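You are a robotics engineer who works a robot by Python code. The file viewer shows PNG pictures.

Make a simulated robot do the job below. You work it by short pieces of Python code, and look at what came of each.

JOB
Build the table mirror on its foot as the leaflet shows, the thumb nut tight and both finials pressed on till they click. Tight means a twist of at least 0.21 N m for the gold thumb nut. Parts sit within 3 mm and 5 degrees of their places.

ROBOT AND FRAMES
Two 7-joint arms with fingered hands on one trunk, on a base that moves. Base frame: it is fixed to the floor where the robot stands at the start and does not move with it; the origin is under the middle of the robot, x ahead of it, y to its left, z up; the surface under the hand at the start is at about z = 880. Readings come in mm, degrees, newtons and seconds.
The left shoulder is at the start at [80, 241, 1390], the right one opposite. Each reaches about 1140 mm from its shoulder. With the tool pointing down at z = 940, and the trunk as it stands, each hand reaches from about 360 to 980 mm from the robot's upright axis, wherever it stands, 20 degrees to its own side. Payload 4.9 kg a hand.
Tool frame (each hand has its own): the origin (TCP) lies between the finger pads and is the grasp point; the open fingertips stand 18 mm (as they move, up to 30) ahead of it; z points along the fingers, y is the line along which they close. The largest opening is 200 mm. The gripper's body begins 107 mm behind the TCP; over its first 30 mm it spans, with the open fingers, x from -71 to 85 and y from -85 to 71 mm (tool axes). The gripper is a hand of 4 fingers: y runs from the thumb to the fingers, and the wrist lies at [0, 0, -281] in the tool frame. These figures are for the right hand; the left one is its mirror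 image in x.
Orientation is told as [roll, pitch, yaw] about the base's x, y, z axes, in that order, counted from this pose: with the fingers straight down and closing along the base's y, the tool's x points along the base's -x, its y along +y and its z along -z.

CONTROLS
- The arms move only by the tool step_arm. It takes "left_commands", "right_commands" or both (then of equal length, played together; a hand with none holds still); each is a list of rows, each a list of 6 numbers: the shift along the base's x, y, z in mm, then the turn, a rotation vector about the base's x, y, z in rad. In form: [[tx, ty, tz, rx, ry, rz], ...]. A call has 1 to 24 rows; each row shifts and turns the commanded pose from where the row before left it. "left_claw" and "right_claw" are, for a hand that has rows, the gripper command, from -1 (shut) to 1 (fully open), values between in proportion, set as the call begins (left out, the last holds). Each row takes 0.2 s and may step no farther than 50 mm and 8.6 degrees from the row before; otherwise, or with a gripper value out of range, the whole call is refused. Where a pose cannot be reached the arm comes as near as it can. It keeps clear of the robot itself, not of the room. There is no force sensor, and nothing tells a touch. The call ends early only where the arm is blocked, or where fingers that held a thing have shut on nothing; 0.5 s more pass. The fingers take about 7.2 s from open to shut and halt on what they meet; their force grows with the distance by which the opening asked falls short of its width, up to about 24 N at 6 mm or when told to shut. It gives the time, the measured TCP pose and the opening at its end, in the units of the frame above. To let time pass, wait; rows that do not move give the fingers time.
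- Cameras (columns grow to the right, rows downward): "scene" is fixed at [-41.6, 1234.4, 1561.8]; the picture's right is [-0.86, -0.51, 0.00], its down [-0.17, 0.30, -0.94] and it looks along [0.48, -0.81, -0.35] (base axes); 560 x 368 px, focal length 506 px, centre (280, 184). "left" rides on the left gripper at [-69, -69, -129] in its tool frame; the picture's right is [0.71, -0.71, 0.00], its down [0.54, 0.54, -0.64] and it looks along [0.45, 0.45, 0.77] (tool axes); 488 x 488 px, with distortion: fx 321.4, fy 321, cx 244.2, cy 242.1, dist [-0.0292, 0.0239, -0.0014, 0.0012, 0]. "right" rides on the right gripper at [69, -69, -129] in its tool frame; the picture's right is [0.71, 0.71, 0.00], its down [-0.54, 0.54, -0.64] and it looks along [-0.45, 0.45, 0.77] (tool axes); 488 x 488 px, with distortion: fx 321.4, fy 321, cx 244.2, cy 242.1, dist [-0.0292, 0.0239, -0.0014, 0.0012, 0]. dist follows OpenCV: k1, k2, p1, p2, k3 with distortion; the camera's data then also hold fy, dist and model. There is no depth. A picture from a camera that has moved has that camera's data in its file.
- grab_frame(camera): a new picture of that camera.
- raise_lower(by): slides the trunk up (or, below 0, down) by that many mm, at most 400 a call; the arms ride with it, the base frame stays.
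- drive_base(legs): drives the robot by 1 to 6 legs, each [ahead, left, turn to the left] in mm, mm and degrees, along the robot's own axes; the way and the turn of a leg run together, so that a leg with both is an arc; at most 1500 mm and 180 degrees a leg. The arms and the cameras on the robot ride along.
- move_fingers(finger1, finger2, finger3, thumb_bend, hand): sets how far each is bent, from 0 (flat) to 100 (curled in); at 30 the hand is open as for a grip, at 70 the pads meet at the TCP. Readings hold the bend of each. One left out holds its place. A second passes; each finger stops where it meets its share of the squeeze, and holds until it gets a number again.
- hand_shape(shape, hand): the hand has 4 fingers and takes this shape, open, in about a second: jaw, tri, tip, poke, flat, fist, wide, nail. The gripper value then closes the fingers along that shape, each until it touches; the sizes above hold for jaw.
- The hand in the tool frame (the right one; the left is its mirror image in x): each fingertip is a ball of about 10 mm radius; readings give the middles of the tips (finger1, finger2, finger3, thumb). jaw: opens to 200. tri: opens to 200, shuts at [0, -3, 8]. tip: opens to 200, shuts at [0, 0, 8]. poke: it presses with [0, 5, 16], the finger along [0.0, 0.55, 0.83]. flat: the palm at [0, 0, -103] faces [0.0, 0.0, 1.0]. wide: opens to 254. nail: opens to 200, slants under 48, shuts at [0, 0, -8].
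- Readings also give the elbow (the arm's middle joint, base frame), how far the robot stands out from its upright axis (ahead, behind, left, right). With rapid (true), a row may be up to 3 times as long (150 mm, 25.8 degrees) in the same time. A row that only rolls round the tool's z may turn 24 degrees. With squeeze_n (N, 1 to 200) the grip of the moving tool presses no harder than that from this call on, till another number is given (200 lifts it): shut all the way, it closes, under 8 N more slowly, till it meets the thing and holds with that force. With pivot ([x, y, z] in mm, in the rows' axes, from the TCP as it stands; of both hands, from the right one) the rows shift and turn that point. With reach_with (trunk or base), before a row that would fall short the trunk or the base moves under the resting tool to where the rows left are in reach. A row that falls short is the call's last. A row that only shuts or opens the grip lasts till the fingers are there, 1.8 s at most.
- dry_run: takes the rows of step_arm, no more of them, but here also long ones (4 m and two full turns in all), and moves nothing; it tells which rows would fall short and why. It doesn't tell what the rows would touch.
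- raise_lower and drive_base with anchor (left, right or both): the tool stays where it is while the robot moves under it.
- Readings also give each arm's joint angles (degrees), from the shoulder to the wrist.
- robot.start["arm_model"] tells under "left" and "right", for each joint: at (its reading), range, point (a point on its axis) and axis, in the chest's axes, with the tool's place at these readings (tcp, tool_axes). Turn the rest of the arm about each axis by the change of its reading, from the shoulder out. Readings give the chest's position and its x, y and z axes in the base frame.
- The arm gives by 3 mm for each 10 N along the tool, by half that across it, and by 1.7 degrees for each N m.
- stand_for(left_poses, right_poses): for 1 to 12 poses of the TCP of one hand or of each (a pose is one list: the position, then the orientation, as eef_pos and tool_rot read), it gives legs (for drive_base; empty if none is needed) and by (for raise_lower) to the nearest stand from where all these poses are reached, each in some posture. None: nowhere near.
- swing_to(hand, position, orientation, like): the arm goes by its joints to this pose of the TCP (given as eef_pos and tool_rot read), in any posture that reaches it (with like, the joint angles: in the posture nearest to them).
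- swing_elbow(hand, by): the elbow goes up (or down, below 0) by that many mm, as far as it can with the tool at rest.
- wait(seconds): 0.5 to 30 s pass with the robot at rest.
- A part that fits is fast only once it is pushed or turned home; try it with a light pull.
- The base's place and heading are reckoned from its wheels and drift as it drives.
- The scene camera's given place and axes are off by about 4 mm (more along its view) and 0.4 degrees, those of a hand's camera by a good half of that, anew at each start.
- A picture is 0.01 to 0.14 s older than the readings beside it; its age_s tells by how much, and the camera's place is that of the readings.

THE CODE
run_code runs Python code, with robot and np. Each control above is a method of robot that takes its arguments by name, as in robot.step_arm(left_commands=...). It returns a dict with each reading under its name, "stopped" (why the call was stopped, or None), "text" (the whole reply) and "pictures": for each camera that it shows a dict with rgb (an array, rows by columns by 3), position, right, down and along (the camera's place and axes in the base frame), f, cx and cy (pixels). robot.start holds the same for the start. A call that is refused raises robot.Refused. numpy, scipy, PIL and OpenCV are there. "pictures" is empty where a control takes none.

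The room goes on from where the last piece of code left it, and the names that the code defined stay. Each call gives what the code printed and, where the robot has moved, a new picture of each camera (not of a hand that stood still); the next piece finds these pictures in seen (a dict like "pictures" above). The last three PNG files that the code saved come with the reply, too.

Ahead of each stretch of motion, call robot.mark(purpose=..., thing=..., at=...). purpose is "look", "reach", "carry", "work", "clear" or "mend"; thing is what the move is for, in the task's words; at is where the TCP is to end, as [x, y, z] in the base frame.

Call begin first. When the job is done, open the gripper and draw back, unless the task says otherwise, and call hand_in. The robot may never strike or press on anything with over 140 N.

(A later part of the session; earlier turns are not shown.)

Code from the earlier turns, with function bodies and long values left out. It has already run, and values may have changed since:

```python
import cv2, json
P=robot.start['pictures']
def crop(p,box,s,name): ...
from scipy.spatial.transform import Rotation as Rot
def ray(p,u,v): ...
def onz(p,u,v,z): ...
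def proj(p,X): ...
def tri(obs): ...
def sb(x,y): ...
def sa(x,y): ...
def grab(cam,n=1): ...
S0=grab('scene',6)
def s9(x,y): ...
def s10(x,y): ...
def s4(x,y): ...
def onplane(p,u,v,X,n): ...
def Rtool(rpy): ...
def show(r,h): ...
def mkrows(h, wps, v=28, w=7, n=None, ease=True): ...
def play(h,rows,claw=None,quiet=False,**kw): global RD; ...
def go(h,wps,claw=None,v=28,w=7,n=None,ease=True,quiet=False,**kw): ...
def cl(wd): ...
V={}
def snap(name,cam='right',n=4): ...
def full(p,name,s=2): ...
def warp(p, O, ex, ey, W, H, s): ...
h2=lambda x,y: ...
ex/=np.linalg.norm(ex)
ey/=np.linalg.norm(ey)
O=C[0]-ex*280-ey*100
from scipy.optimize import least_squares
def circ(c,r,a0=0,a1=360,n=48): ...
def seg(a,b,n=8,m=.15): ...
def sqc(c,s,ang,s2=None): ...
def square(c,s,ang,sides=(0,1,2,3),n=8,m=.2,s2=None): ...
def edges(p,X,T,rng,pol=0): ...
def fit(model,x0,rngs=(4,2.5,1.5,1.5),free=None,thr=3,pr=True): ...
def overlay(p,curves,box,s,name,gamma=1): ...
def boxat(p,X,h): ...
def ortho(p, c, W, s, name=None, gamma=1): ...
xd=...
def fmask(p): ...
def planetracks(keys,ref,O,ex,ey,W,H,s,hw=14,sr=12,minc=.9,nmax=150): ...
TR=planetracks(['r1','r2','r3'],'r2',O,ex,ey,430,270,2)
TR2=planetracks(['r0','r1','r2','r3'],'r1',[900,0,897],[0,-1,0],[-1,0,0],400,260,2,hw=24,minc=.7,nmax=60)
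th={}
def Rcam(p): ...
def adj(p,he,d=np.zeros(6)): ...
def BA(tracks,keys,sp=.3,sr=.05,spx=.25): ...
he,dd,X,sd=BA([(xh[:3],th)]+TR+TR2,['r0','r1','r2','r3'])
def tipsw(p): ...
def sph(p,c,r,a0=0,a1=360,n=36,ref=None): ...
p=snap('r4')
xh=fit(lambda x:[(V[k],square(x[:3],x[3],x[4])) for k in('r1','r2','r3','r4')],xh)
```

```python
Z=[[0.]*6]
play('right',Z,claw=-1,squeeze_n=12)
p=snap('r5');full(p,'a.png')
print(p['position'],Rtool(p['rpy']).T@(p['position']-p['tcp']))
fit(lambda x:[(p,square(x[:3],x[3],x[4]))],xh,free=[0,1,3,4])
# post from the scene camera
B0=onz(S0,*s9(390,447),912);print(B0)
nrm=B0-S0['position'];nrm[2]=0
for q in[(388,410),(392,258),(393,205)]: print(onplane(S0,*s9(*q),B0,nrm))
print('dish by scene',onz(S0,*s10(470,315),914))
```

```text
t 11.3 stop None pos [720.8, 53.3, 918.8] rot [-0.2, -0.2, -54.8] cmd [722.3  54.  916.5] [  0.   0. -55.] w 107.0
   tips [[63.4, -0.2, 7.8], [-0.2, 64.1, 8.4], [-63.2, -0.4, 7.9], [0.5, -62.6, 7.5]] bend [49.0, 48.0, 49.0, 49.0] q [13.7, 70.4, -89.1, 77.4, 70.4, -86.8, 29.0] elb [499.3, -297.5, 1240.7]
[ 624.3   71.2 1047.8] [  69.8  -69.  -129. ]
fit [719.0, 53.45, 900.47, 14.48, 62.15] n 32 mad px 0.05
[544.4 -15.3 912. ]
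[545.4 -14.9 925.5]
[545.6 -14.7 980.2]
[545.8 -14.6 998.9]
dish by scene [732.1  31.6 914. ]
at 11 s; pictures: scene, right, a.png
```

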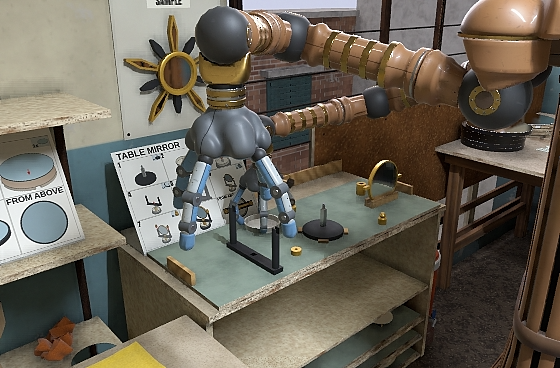

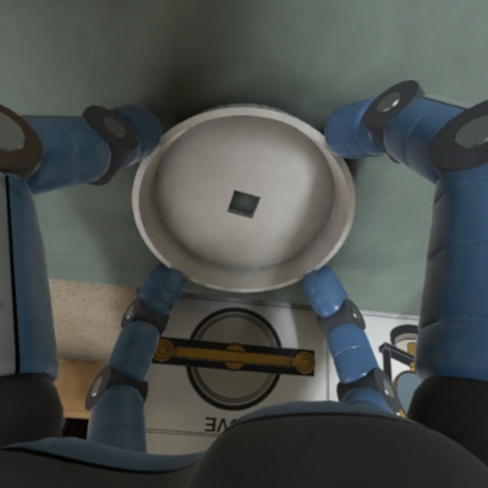

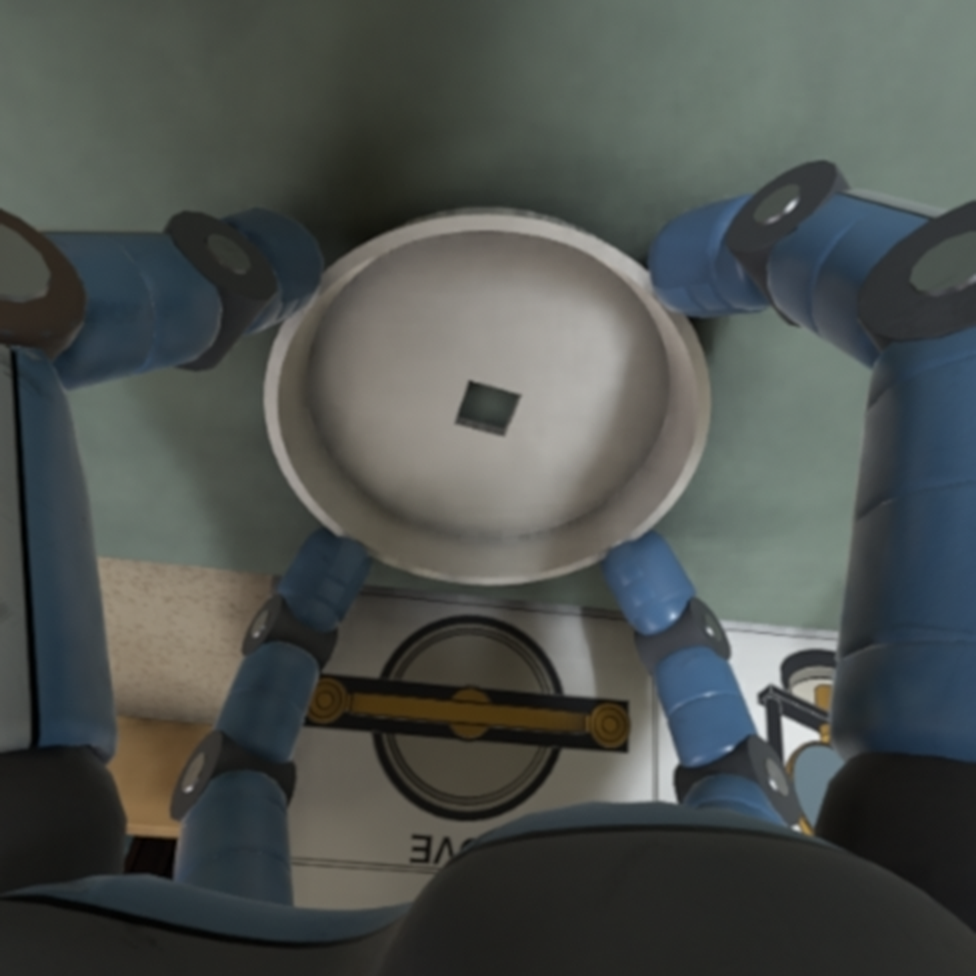

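```python
robot.mark(purpose='carry',thing='dish',at=[534,5,940])
go('right',[([718,53,970],-53),([670,38,1030],-46),([600,15,1042],-40)],v=22)
p=snap('r6');full(p,'a.png',2.5);snap('s6','scene',2)
print(p['position'],Rtool(p['rpy']).T@(p['position']-p['tcp']))
crop(p,(170,0,320,120),8,'b.png');crop(V['s6'],(270,150,370,250),8,'c.png')
```

```text
t 14.1 stop None pos [597.7, 14.9, 1042.6] rot [-0.2, -0.1, -40.2] cmd [ 600.   15. 1042.] [  0.   0. -40.] w 106.9
   tips [[63.4, -0.2, 7.8], [-0.2, 64.1, 8.4], [-63.2, -0.4, 7.9], [-0.4, -61.7, 8.1]] bend [49.0, 48.0, 49.0, 49.0] q [24.8, 76.4, -87.0, 107.6, 77.6, -97.0, 31.9] elb [495.5, -386.4, 1285.3]
[ 500.2    7.9 1171.6] [  69.7  -68.7 -128.9]
at 14 s; pictures: scene, right, a.png, b.png, c.png
```

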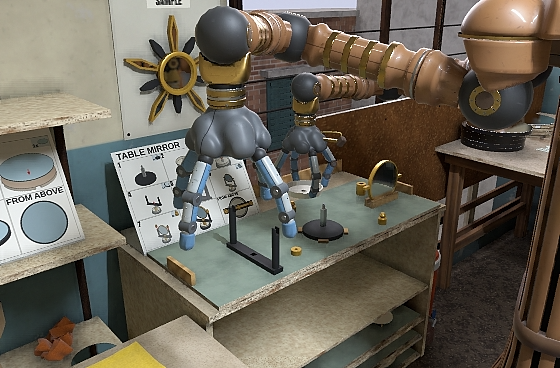

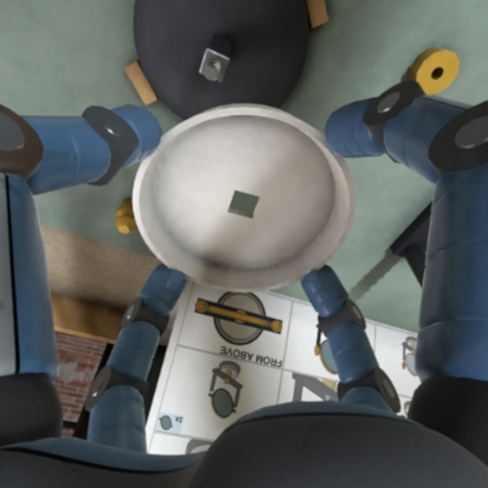

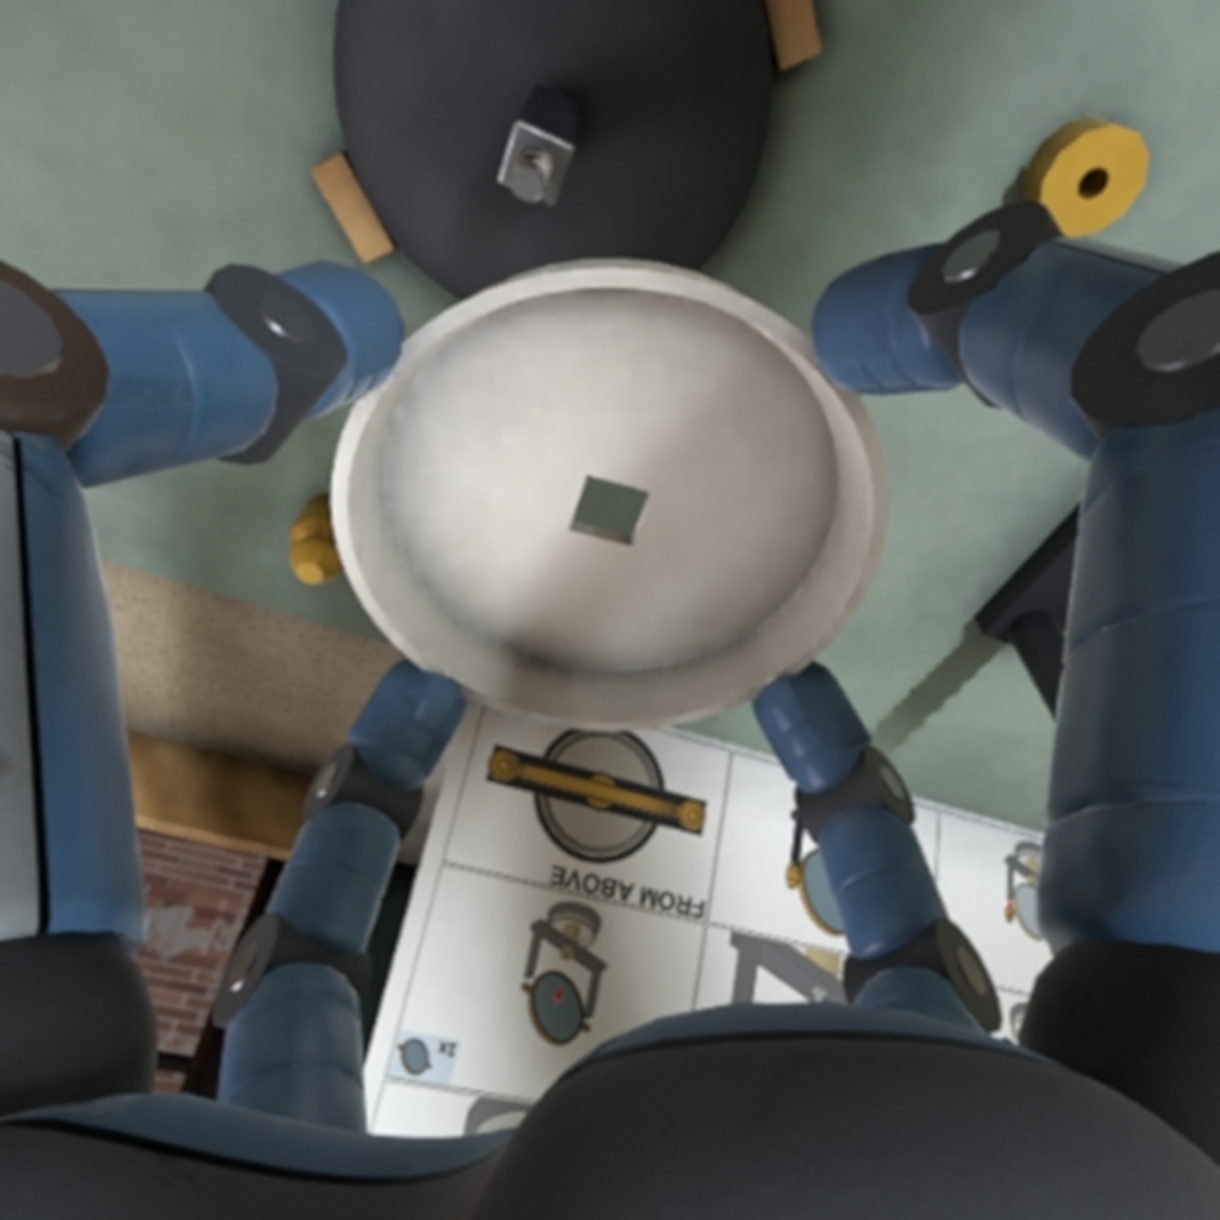

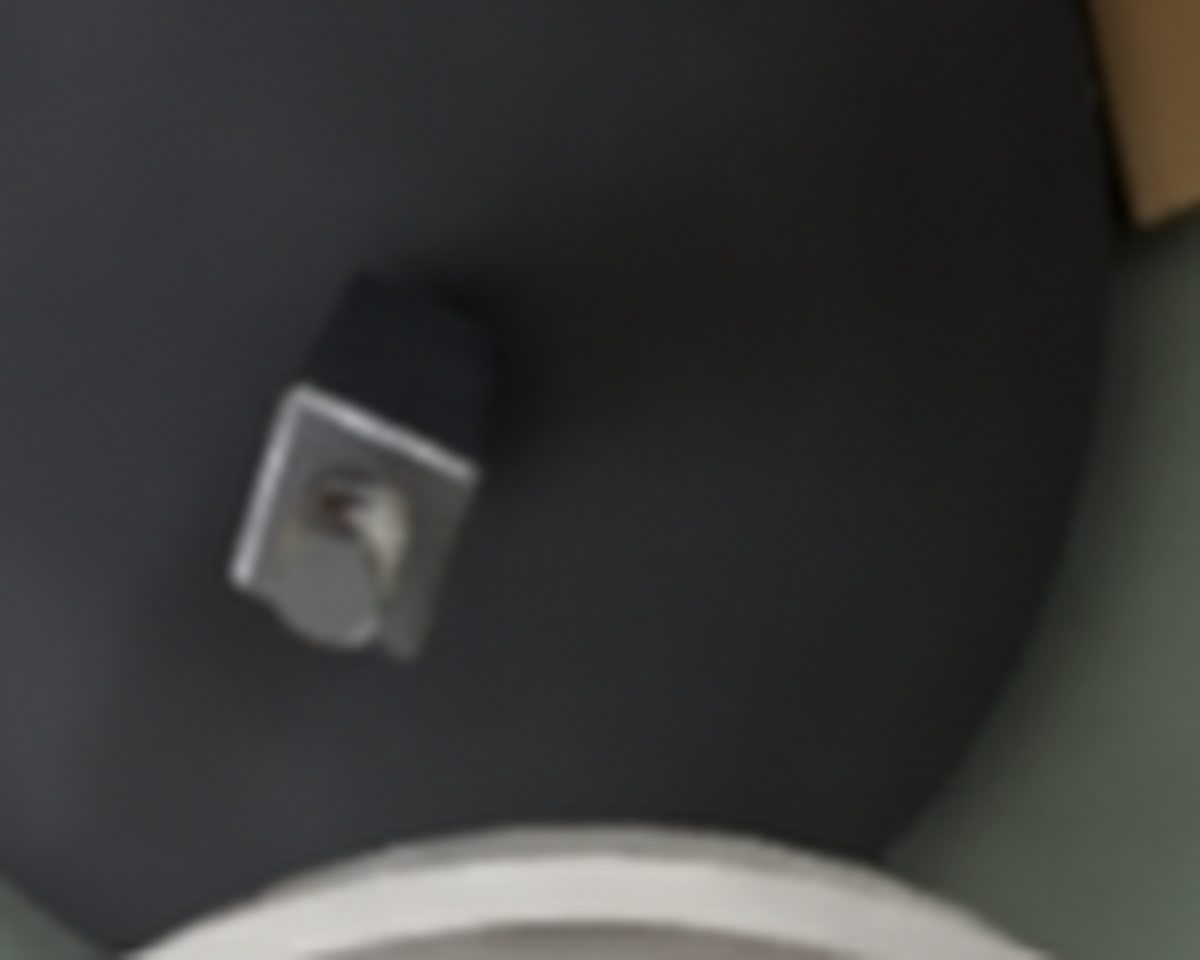

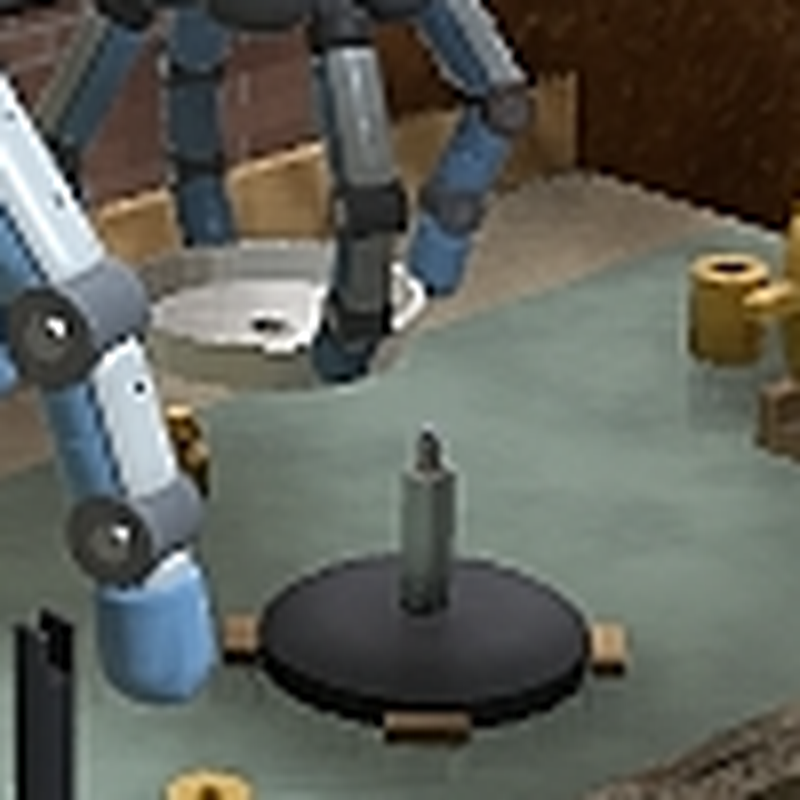

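```python
def toolof(p,X): return Rtool(p['rpy']).T@(np.array(X)-p['tcp'])
def camof(p,X): return Rcam(p).T@(np.array(X)-p['position'])
def fromcam(p,c): return p['position']+Rcam(p)@c
x5=fit(lambda x:[(V['r5'],square(x[:3],x[3],x[4]))],xh,free=[0,1,3,4])
hc=camof(V['r5'],x5[:3]);H6=fromcam(p,hc);print(H6)
x6=fit(lambda x:[(p,square(x[:3],x[3],x[4]))],[*H6,14.4,77],free=[0,1,3,4]);print('hole in tool',toolof(p,x6[:3]),x6[4]-p['rpy'][2])
c8=lambda x,y:(270+x/8-.5,150+y/8-.5)
ft=tri([(V['r1'],*h2(526,127)),(V['r2'],*h2(211,137)),(V['r6'],311/2.5-.5,572/2.5-.5),(V['r0'],250+558/4-.5,120+155/4-.5)]);print('finial top',ft)
SP=[(xh[:3],s10(469,351)),(x6[:3],c8(268,324)),(ft[0],c8(180,409))]
def calscene(SP):
    raw=P['scene']
    def mk(z):
        q=dict(raw);Rn=Rcam(raw)@Rot.from_rotvec(np.radians(z[3:])).as_matrix();q.update(position=raw['position']+Rcam(raw)@z[:3],right=Rn[:,0],down=Rn[:,1],along=Rn[:,2]);return q
    s=least_squares(lambda z:np.r_[z/[4,4,8,.4,.4,.4],(proj(mk(z),[a for a,b in SP])-np.array([b for a,b in SP])).ravel()/.3],np.zeros(6))
    print(s.x.round(2).tolist(),s.fun[6:]*.3);q=mk(s.x);return {k:q[k] for k in('position','right','down','along')}
SC=calscene(SP)
def sc(p): q=dict(p);q.update(SC);return q
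S6=sc(V['s6'])
b8=lambda x,y:(170+x/8-.5,y/8-.5)
print('stud top',tri([(S6,*c8(429,431)),(p,*b8(330,588))]))
print('square top',tri([(S6,*c8(429,470)),(p,*b8(355,523))]))
xp=fit(lambda x:[(p,square(x[:3],x[3],x[4]))],[*onz(p,*b8(355,523),978),13,72],free=[0,1,3,4])
xf=fit(lambda x:[(p,circ(x[:3],x[3],-120,-60)),(p,circ(x[:3],x[3],35,90)),(p,circ(x[:3],x[3],-30,-18,6))],[xp[0],xp[1],909,62],free=[0,1,3])
overlay(p,[square(xp[:3],xp[3],xp[4]),circ(xf[:3],xf[3])],(110,0,340,130),6,'a.png')
overlay(S6,[square(xp[:3],xp[3],xp[4]),circ(xf[:3],xf[3])],(290,190,360,250),14,'b.png')
ortho(p,xp[:3],30,30,'c.png',.7)
```

```text
fit [719.0, 53.45, 900.47, 14.48, 62.15] n 32 mad px 0.05
[ 596.4   14.7 1024.3]
fit [596.25, 14.61, 1024.32, 14.08, 77.46] n 32 mad px 0.34
hole in tool [ 1.  -1.1 18.3] 117.65578590937824
finial top (array([695.7, -92.5, 929.8]), [1.1613961808408524, 1.230133725935631, 0.9039784063241755, 1.1701840811843358])
[2.42, 0.13, -1.03, -0.47, -0.09, 0.29] [ 0.  -0.2  0.4 -0.1 -0.5  0.4]
stud top (array([541.7,  -7. , 984.9]), [0.25621146035012227, 0.2562114603499006])
square top (array([540.8,  -6.5, 969.7]), [0.39406220050044255, 0.39406220050041263])
fit [539.16, -6.24, 978.0, 13.51, 72.24] n 32 mad px 0.10
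fit [540.34, -6.28, 909.0, 61.25] n 85 mad px 0.13
at 14 s; pictures: a.png, b.png, c.png
```

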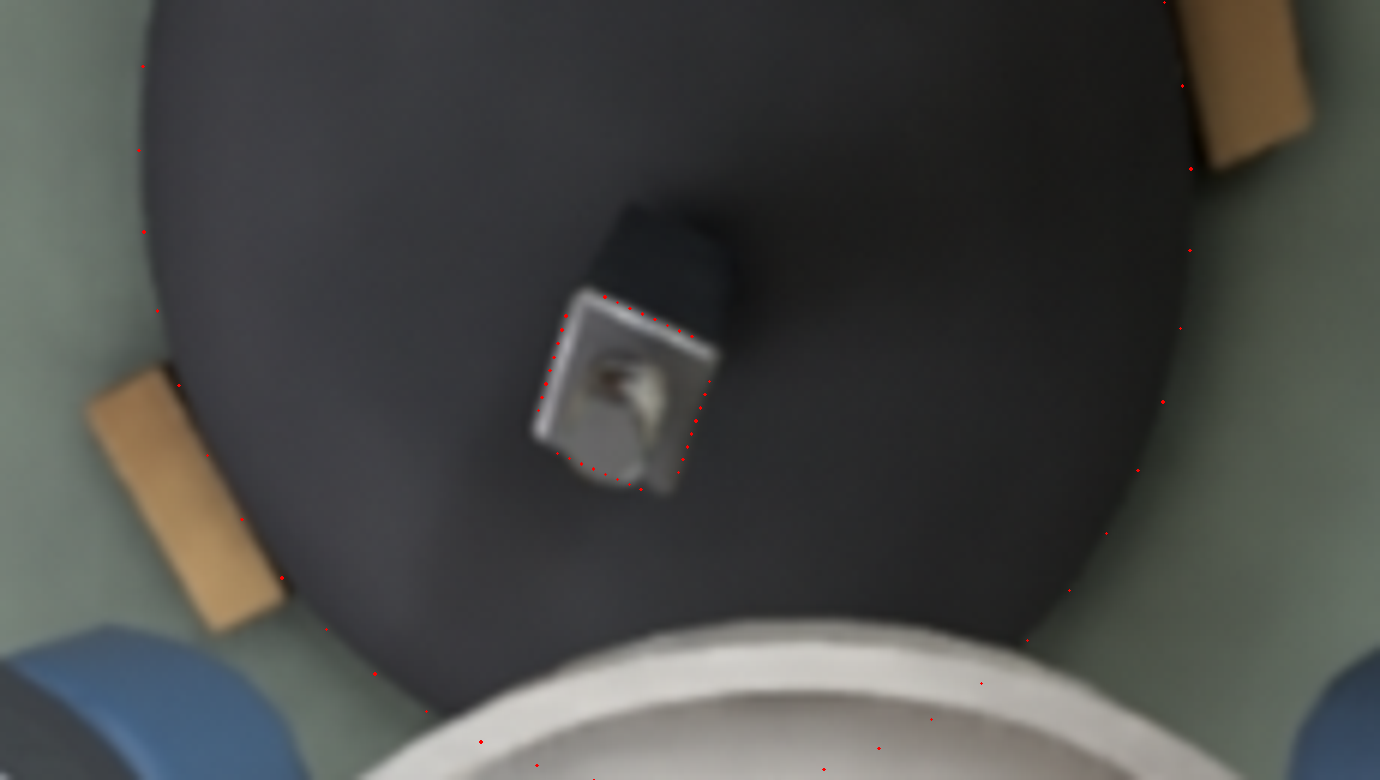

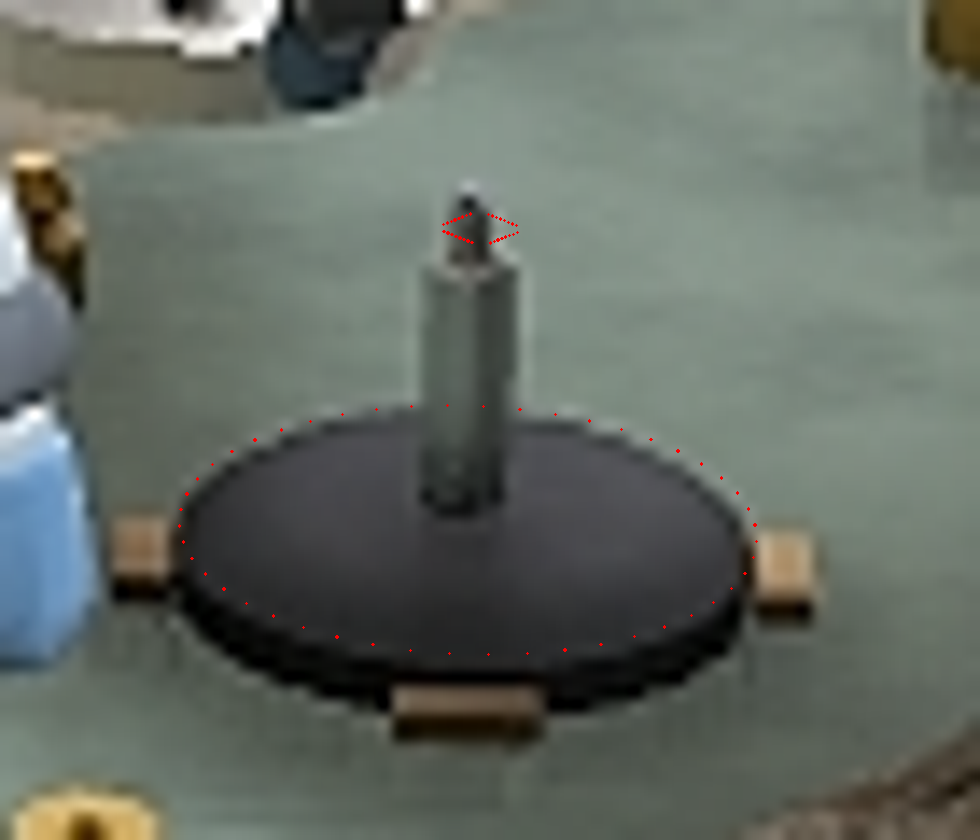

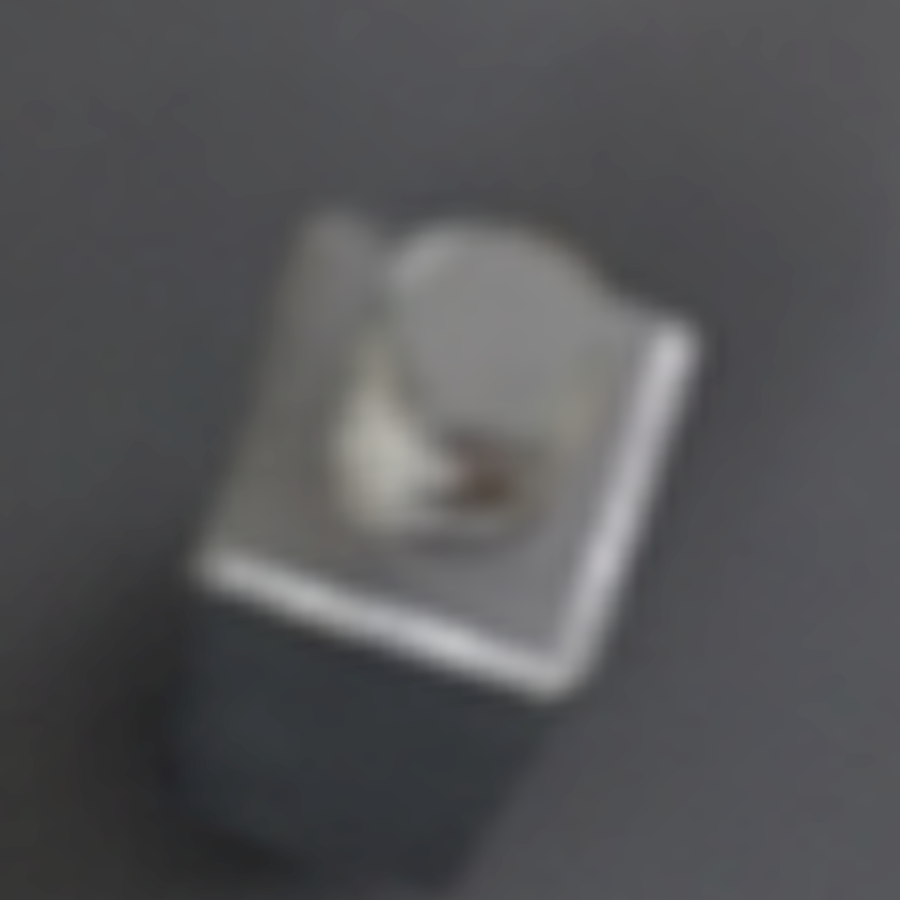

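```python
keys=['r0','r1','r2','r3','r4','r6']
TR=planetracks(['r1','r2','r3','r4','r6'],'r2',O,ex,ey,430,270,2,nmax=110)
TR2=planetracks(keys,'r2',[850,-30,897],[0,-1,0],[-1,0,0],220,160,2,hw=24,minc=.6,nmax=40)
print(len(TR),len(TR2),[sum(k in t for _,t in TR) for k in keys],[sum(k in t for _,t in TR2) for k in keys])
th={}
for k in('r0','r1','r2','r3','r4'):
    x=fit(lambda x:[(V[k],square(x[:3],x[3],x[4]))],xh,free=[0,1,3,4],pr=False);th[k]=proj(V[k],x[:3])[0]
he,dd,X,sd=BA([(xh[:3],th)]+TR+TR2,keys,sp=.4,sr=.05,spx=.2)
print(X[0],sd[0],np.median(X[1+len(TR):,2]))
for k in keys: print(k,V[k]['tcp']-V[k]['cmd'][0],toolof(V[k],V[k]['position']))
crop(V['r6'],(225,185,265,225),22,'a.png');crop(V['r4'],(225,185,265,225),22,'b.png')
```

```text
87 5 [0, 86, 87, 31, 21, 40] [3, 5, 5, 1, 0, 0]
he [0.68, 0.82, -0.01, -0.24, 0.11, 0.05] sd [1.22, 1.33, 2.0, 0.1, 0.13, 0.14] mad 0.03244536331696898
r0 [0.02, -0.24, -0.16, -0.03, -0.0, -0.02]
r1 [0.44, 0.04, -0.1, 0.0, -0.02, 0.01]
r2 [-0.77, 0.39, -0.08, 0.04, 0.04, -0.03]
r3 [1.0, -0.32, -0.84, -0.0, 0.02, -0.03]
r4 [-0.74, -0.23, 0.68, -0.01, -0.03, 0.0]
r6 [0.05, 0.36, 0.5, -0.01, -0.03, 0.06]
[719.3  55.8 902.2] [1.2 1.  2.1] 893.7412809585949
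r0 [0. 0. 0.] [  70.7  -68.6 -130.5]
r1 [-4.   3.9  1.6] [  70.4  -69.7 -129.5]
r2 [-2.9 -0.3  0.6] [  70.   -68.9 -130. ]
r3 [-3.2  0.5  0.3] [  71.2  -70.  -130.8]
r4 [-1.5 -0.8  2.5] [  69.7  -69.2 -128.9]
r6 [-2.3 -0.1  0.6] [  69.7  -68.7 -128.9]
at 14 s; pictures: a.png, b.png
```

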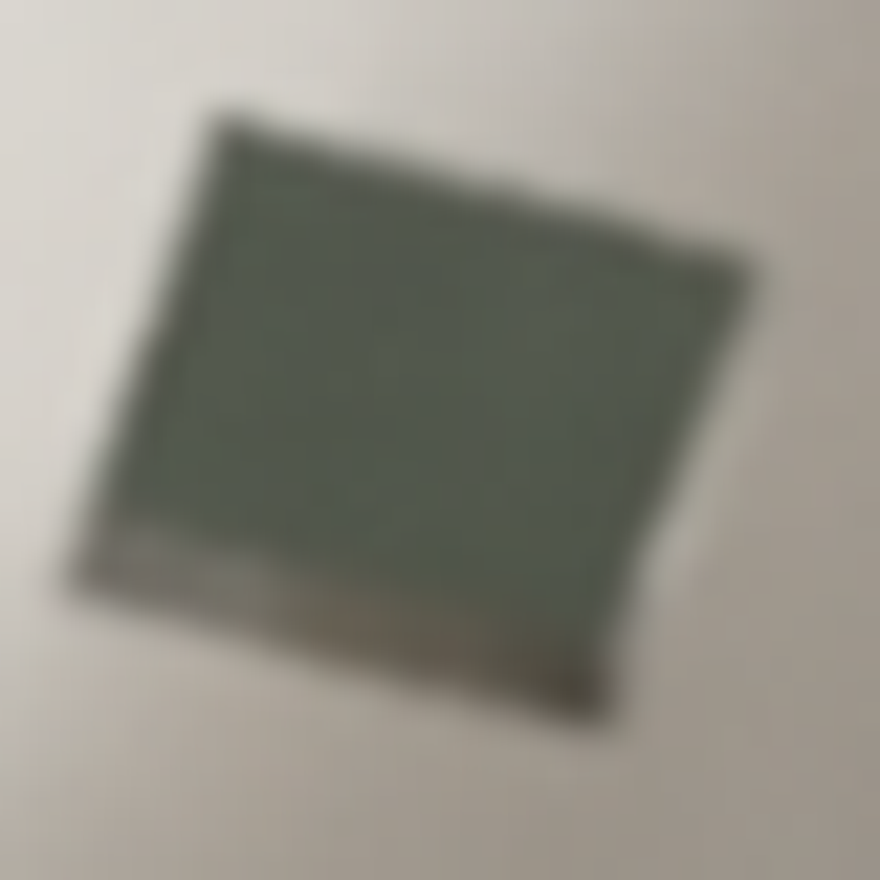

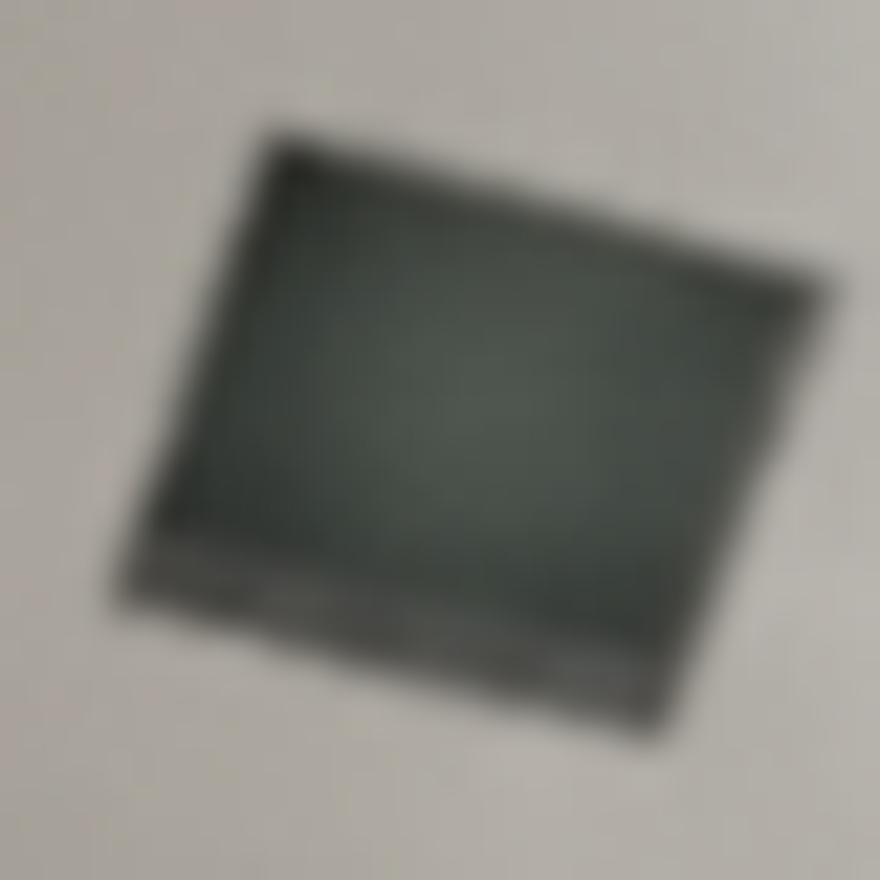

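```python
go('right',[([548,-5.4,1022],-44.5),([545.4,-6.4,1014],-44.7),([545.4,-6.4,994],-44.7)],v=9)
p=snap('r7');snap('s7','scene',2)
print(p['position'],toolof(p,p['position']))
def cyl(c,r,z0,z1): return [circ([c[0],c[1],z0],r,n=24),circ([c[0],c[1],z1],r,n=24)]
overlay(p,[square([540.8,-6.8,970],14,72.2,m=0),circ([540.8,-6.8,986],4,n=24)],(215,175,275,235),16,'a.png')
crop(p,(215,175,275,235),16,'b.png')
crop(V['s7'],(270,150,370,250),8,'c.png')
```

```text
t 16.8 stop None pos [542.2, -7.3, 995.1] rot [-0.4, -0.2, -44.4] cmd [545.4  -6.4 994. ] [  0.    0.  -44.7] w 106.9
   tips [[63.4, -0.2, 7.8], [-0.2, 64.1, 8.4], [-63.4, 1.5, 8.1], [-0.4, -61.7, 8.1]] bend [49.0, 48.0, 49.0, 49.0] q [29.5, 72.5, -92.7, 116.2, 72.7, -95.6, 40.7] elb [470.1, -415.6, 1254.8]
[ 443.5   -5.3 1124.2] [  71.5  -68.5 -128.9]
at 17 s; pictures: scene, right, a.png, b.png, c.png
```

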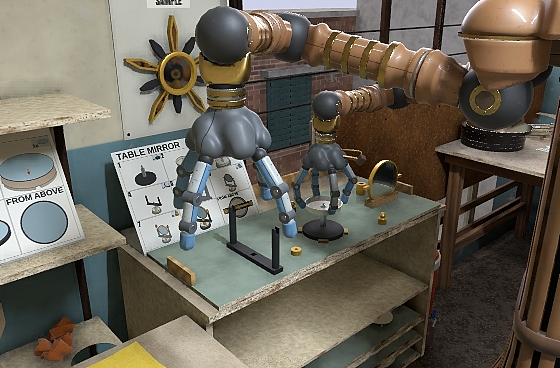

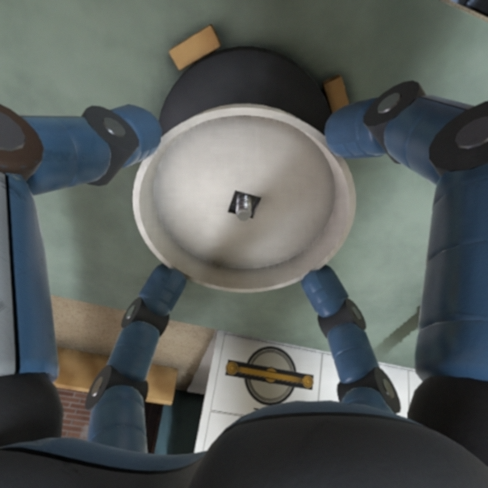

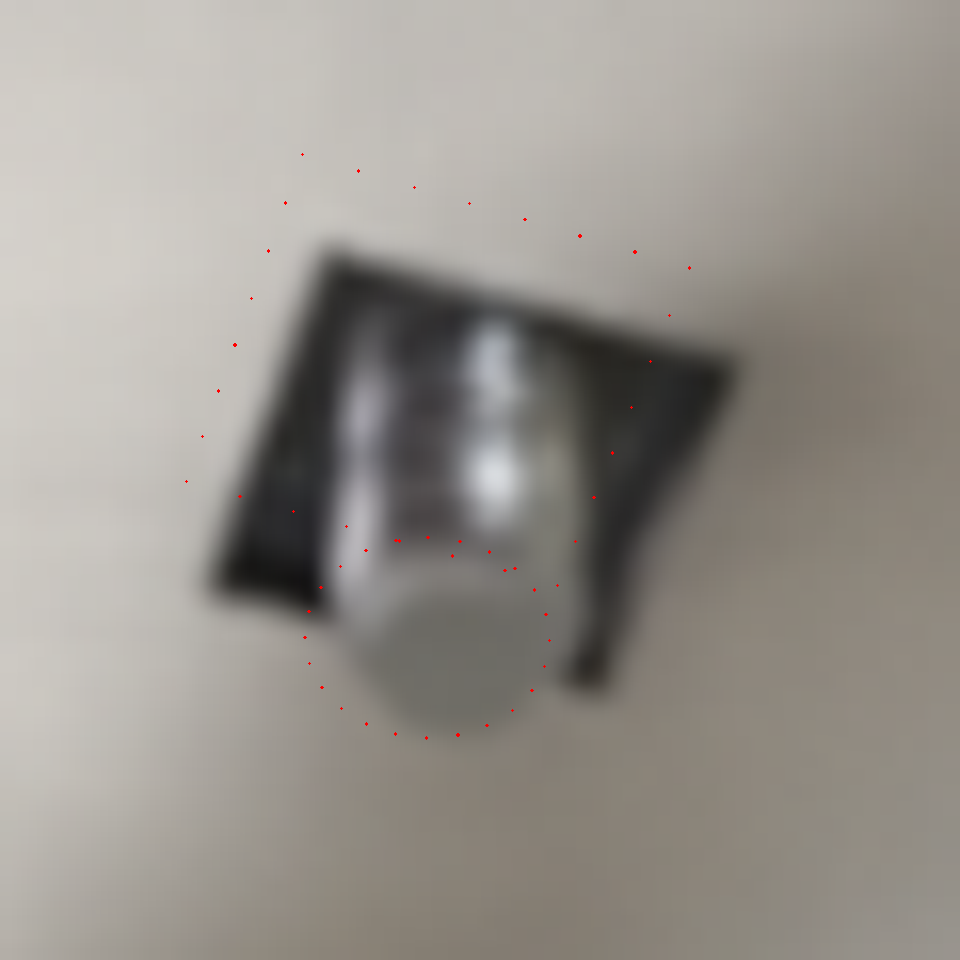

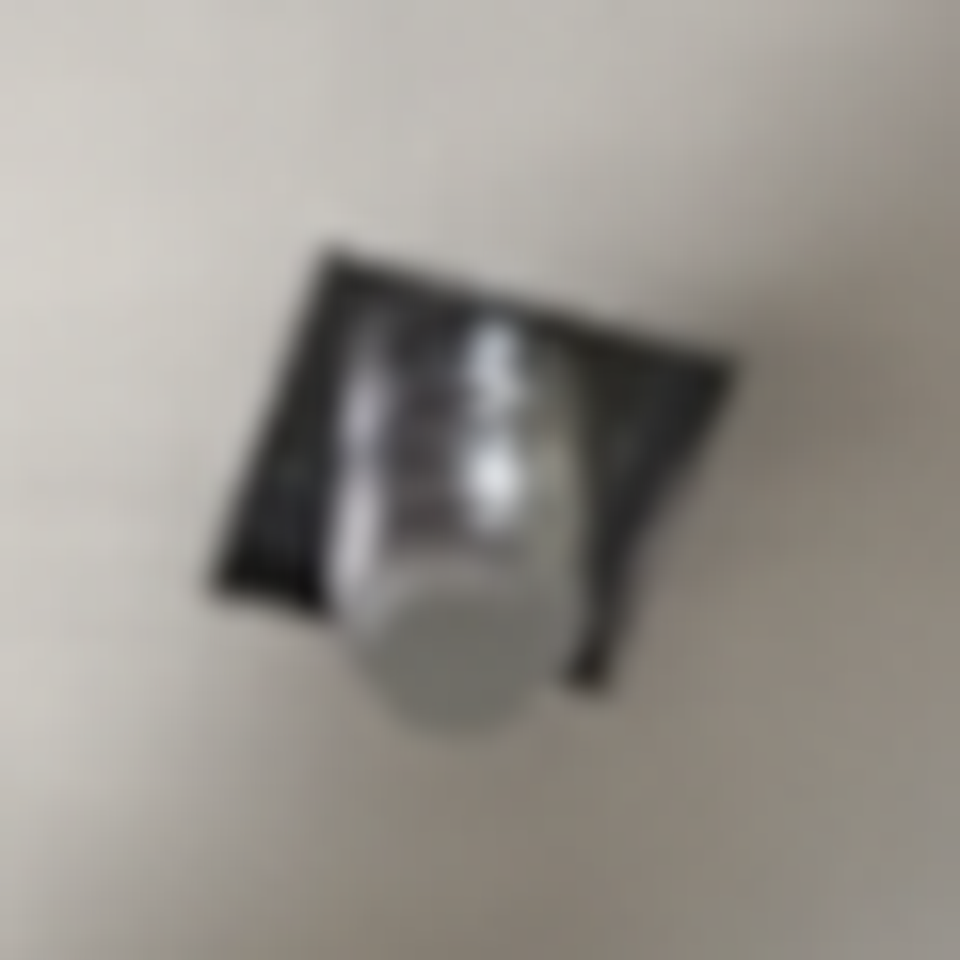

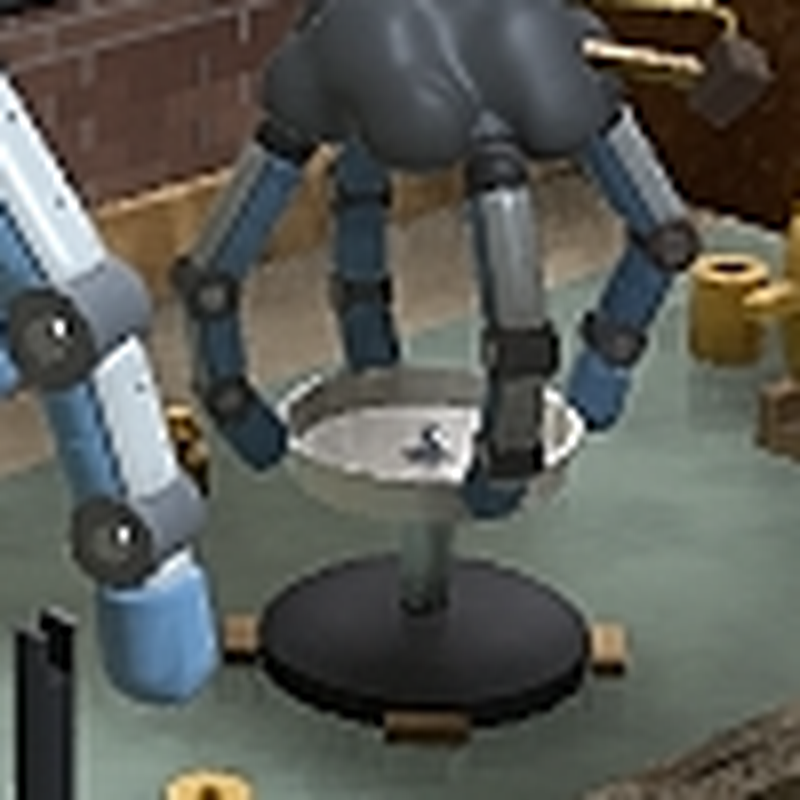

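```python
keys=['r0','r1','r2','r3','r4','r6','r7']
TR=planetracks(keys[1:],'r2',O,ex,ey,430,270,2,nmax=110)
print([sum(k in t for _,t in TR) for k in keys])
p=V['r7']
xf7=fit(lambda x:[(p,circ(x[:3],x[3],105,255))],[540.5,-6.5,907,61.5],free=[0,1,3])
xf6=fit(lambda x:[(V['r6'],circ(x[:3],x[3],-120,-60)),(V['r6'],circ(x[:3],x[3],35,90)),(V['r6'],circ(x[:3],x[3],-30,-18,6))],[540.5,-6.5,907,61.5],free=[0,1,3])
xf7=fit(lambda x:[(p,circ(x[:3],x[3],105,255))],[540.5,-6.5,907,xf6[3]],free=[0,1])
st={'r6':np.array(b8(330,588)),'r7':np.array([215+459/16-.5,175+660/16-.5])}
ft={'r6':proj(V['r6'],xf6[:3])[0],'r7':proj(p,xf7[:3])[0]}
he,dd,X,sd=BA([(xh[:3],th),([541,-7,986],st),([541,-7,907],ft)]+TR+TR2,keys,sp=.6,sr=.05,spx=.2)
print(X[:3],sd[:3])
q4=adj(V['r4'],he,dd[4]);q7=adj(p,he,dd[6]);q6=adj(V['r6'],he,dd[5])
dz=q4['position'][2]-X[0][2]
x7=fit(lambda x:[(q7,square(x[:3],x[3],x[4],sides=(0,2),m=.15)),(q7,square(x[:3],x[3],x[4],sides=(1,),m=.15))],[*onz(q7,215+470/16-.5,175+478/16-.5,q7['position'][2]-dz),14.4,72],free=[0,1,4])
print(onz(q7,215+470/16-.5,175+478/16-.5,q7['position'][2]-dz))
xp=fit(lambda x:[(q6,square(x[:3],x[3],x[4]))],[*onz(q6,*b8(355,523),X[1][2]-16),14,72],free=[0,1,3,4])
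```

```text
[0, 86, 87, 31, 21, 40, 18]
fit [540.22, -5.31, 907.0, 62.28] n 39 mad px 0.22
fit [540.64, -6.38, 907.0, 61.72] n 85 mad px 0.13
fit [539.6, -5.41, 907.0, 61.72] n 38 mad px 0.24
he [1.18, 0.83, -0.01, -0.23, 0.07, 0.11] sd [1.28, 1.4, 2.0, 0.1, 0.14, 0.15] mad 0.03295692499046073
r0 [-0.07, -0.37, -0.24, -0.02, 0.0, -0.01]
r1 [0.45, 0.08, -0.07, 0.01, -0.02, 0.03]
r2 [-0.81, 0.56, -0.07, 0.03, 0.02, -0.04]
r3 [1.09, -0.29, -1.09, 0.0, 0.01, -0.02]
r4 [-0.97, -0.14, 0.65, 0.0, -0.02, 0.0]
r6 [-0.09, 0.58, 0.58, -0.01, -0.01, 0.06]
r7 [0.41, -0.41, 0.23, -0.02, -0.0, -0.03]
[[719.   56.2 901.8]
 [541.1  -4.5 988.3]
 [541.6  -4.  905.4]] [[1.3 1.1 2.2]
 [1.4 1.3 2.2]
 [1.5 1.3 2.6]]
fit [541.1, -4.32, 977.67, 14.4, 72.57] n 20 mad px 0.06
[541.1  -4.2 977.7]
fit [540.77, -4.32, 972.32, 13.96, 72.25] n 32 mad px 0.11
at 17 s; pictures: none, as the robot has not moved
```

```python
go('right',[([545.3,-6.65,993],-44.9),([545.3,-6.65,986],-44.9)],v=2,ease=False)
p=snap('r8')
print(p['position'],toolof(p,p['position']))
crop(p,(215,175,275,235),16,'b.png')
```

```text
t 18.0 stop None pos [543.6, -6.6, 987.7] rot [0.0, -0.1, -44.9] cmd [545.3  -6.7 986. ] [  0.    0.  -44.9] w 107.0
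   tips [[64.5, 0.1, 8.3], [-0.2, 64.1, 8.4], [-62.9, -0.5, 8.1], [-0.4, -61.7, 8.1]] bend [49.0, 48.0, 49.0, 49.0] q [29.8, 71.7, -93.4, 115.9, 71.8, -95.1, 40.7] elb [469.2, -414.0, 1248.9]
[ 445.    -5.7 1117. ] [  70.3  -69.  -129.4]
at 18 s; pictures: scene, right, b.png
```

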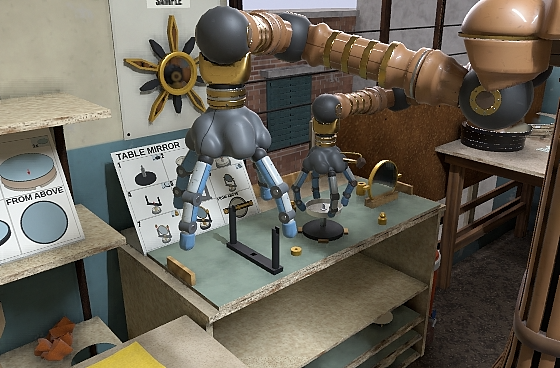

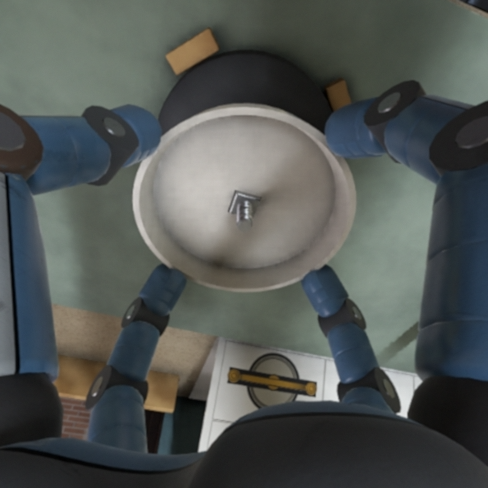

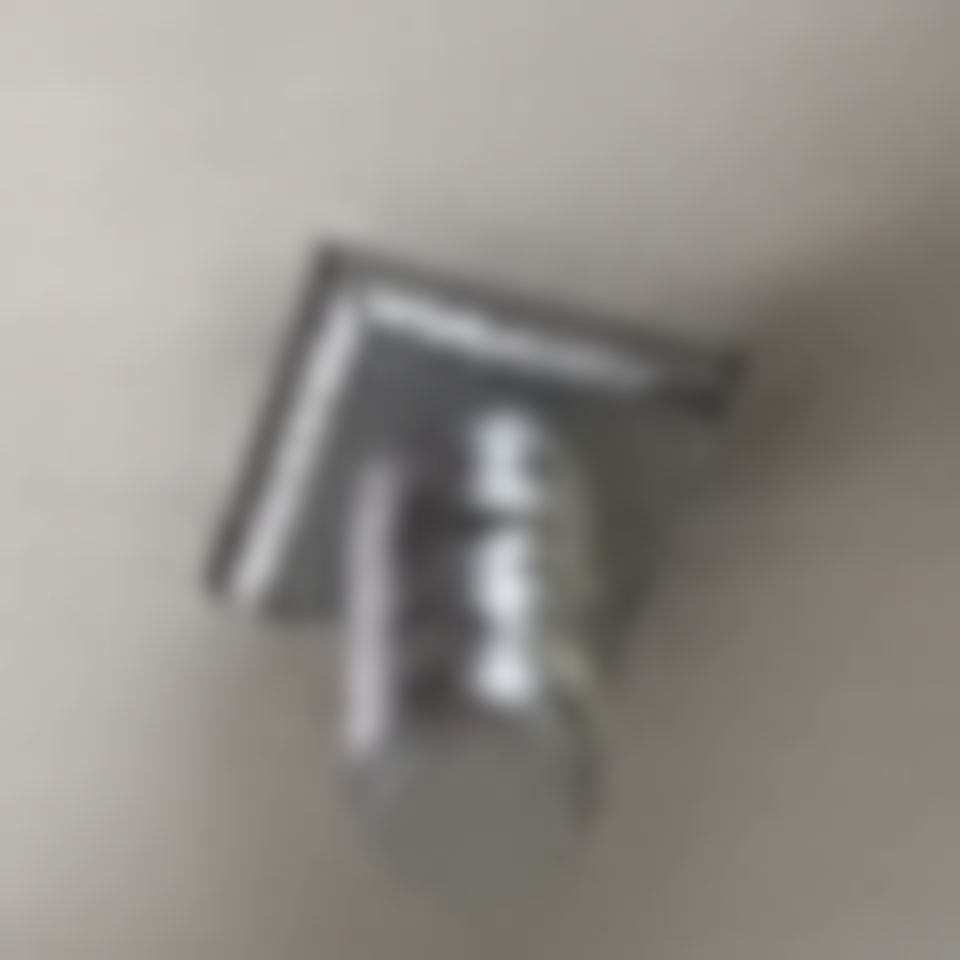

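```python
go('right',[([545.2,-6.65,936],-44.9)],v=7)
p=snap('r9');snap('s9','scene',2)
print(p['position'],toolof(p,p['position']))
crop(p,(185,170,305,330),7,'b.png');crop(V['s9'],(270,160,370,260),8,'c.png')
```

```text
t 20.2 stop None pos [542.7, -7.3, 938.1] rot [0.1, -0.1, -44.9] cmd [545.2  -6.7 936. ] [  0.    0.  -44.9] w 107.0
   tips [[63.0, 0.6, 7.4], [-0.2, 64.1, 8.4], [-63.4, 1.3, 8.5], [-0.4, -61.7, 8.1]] bend [49.0, 48.0, 49.0, 49.0] q [30.4, 68.9, -97.6, 113.9, 67.4, -91.9, 39.4] elb [459.8, -413.2, 1225.7]
[ 443.9   -6.6 1067.8] [  70.3  -69.  -129.9]
at 20 s; pictures: scene, right, b.png, c.png
```

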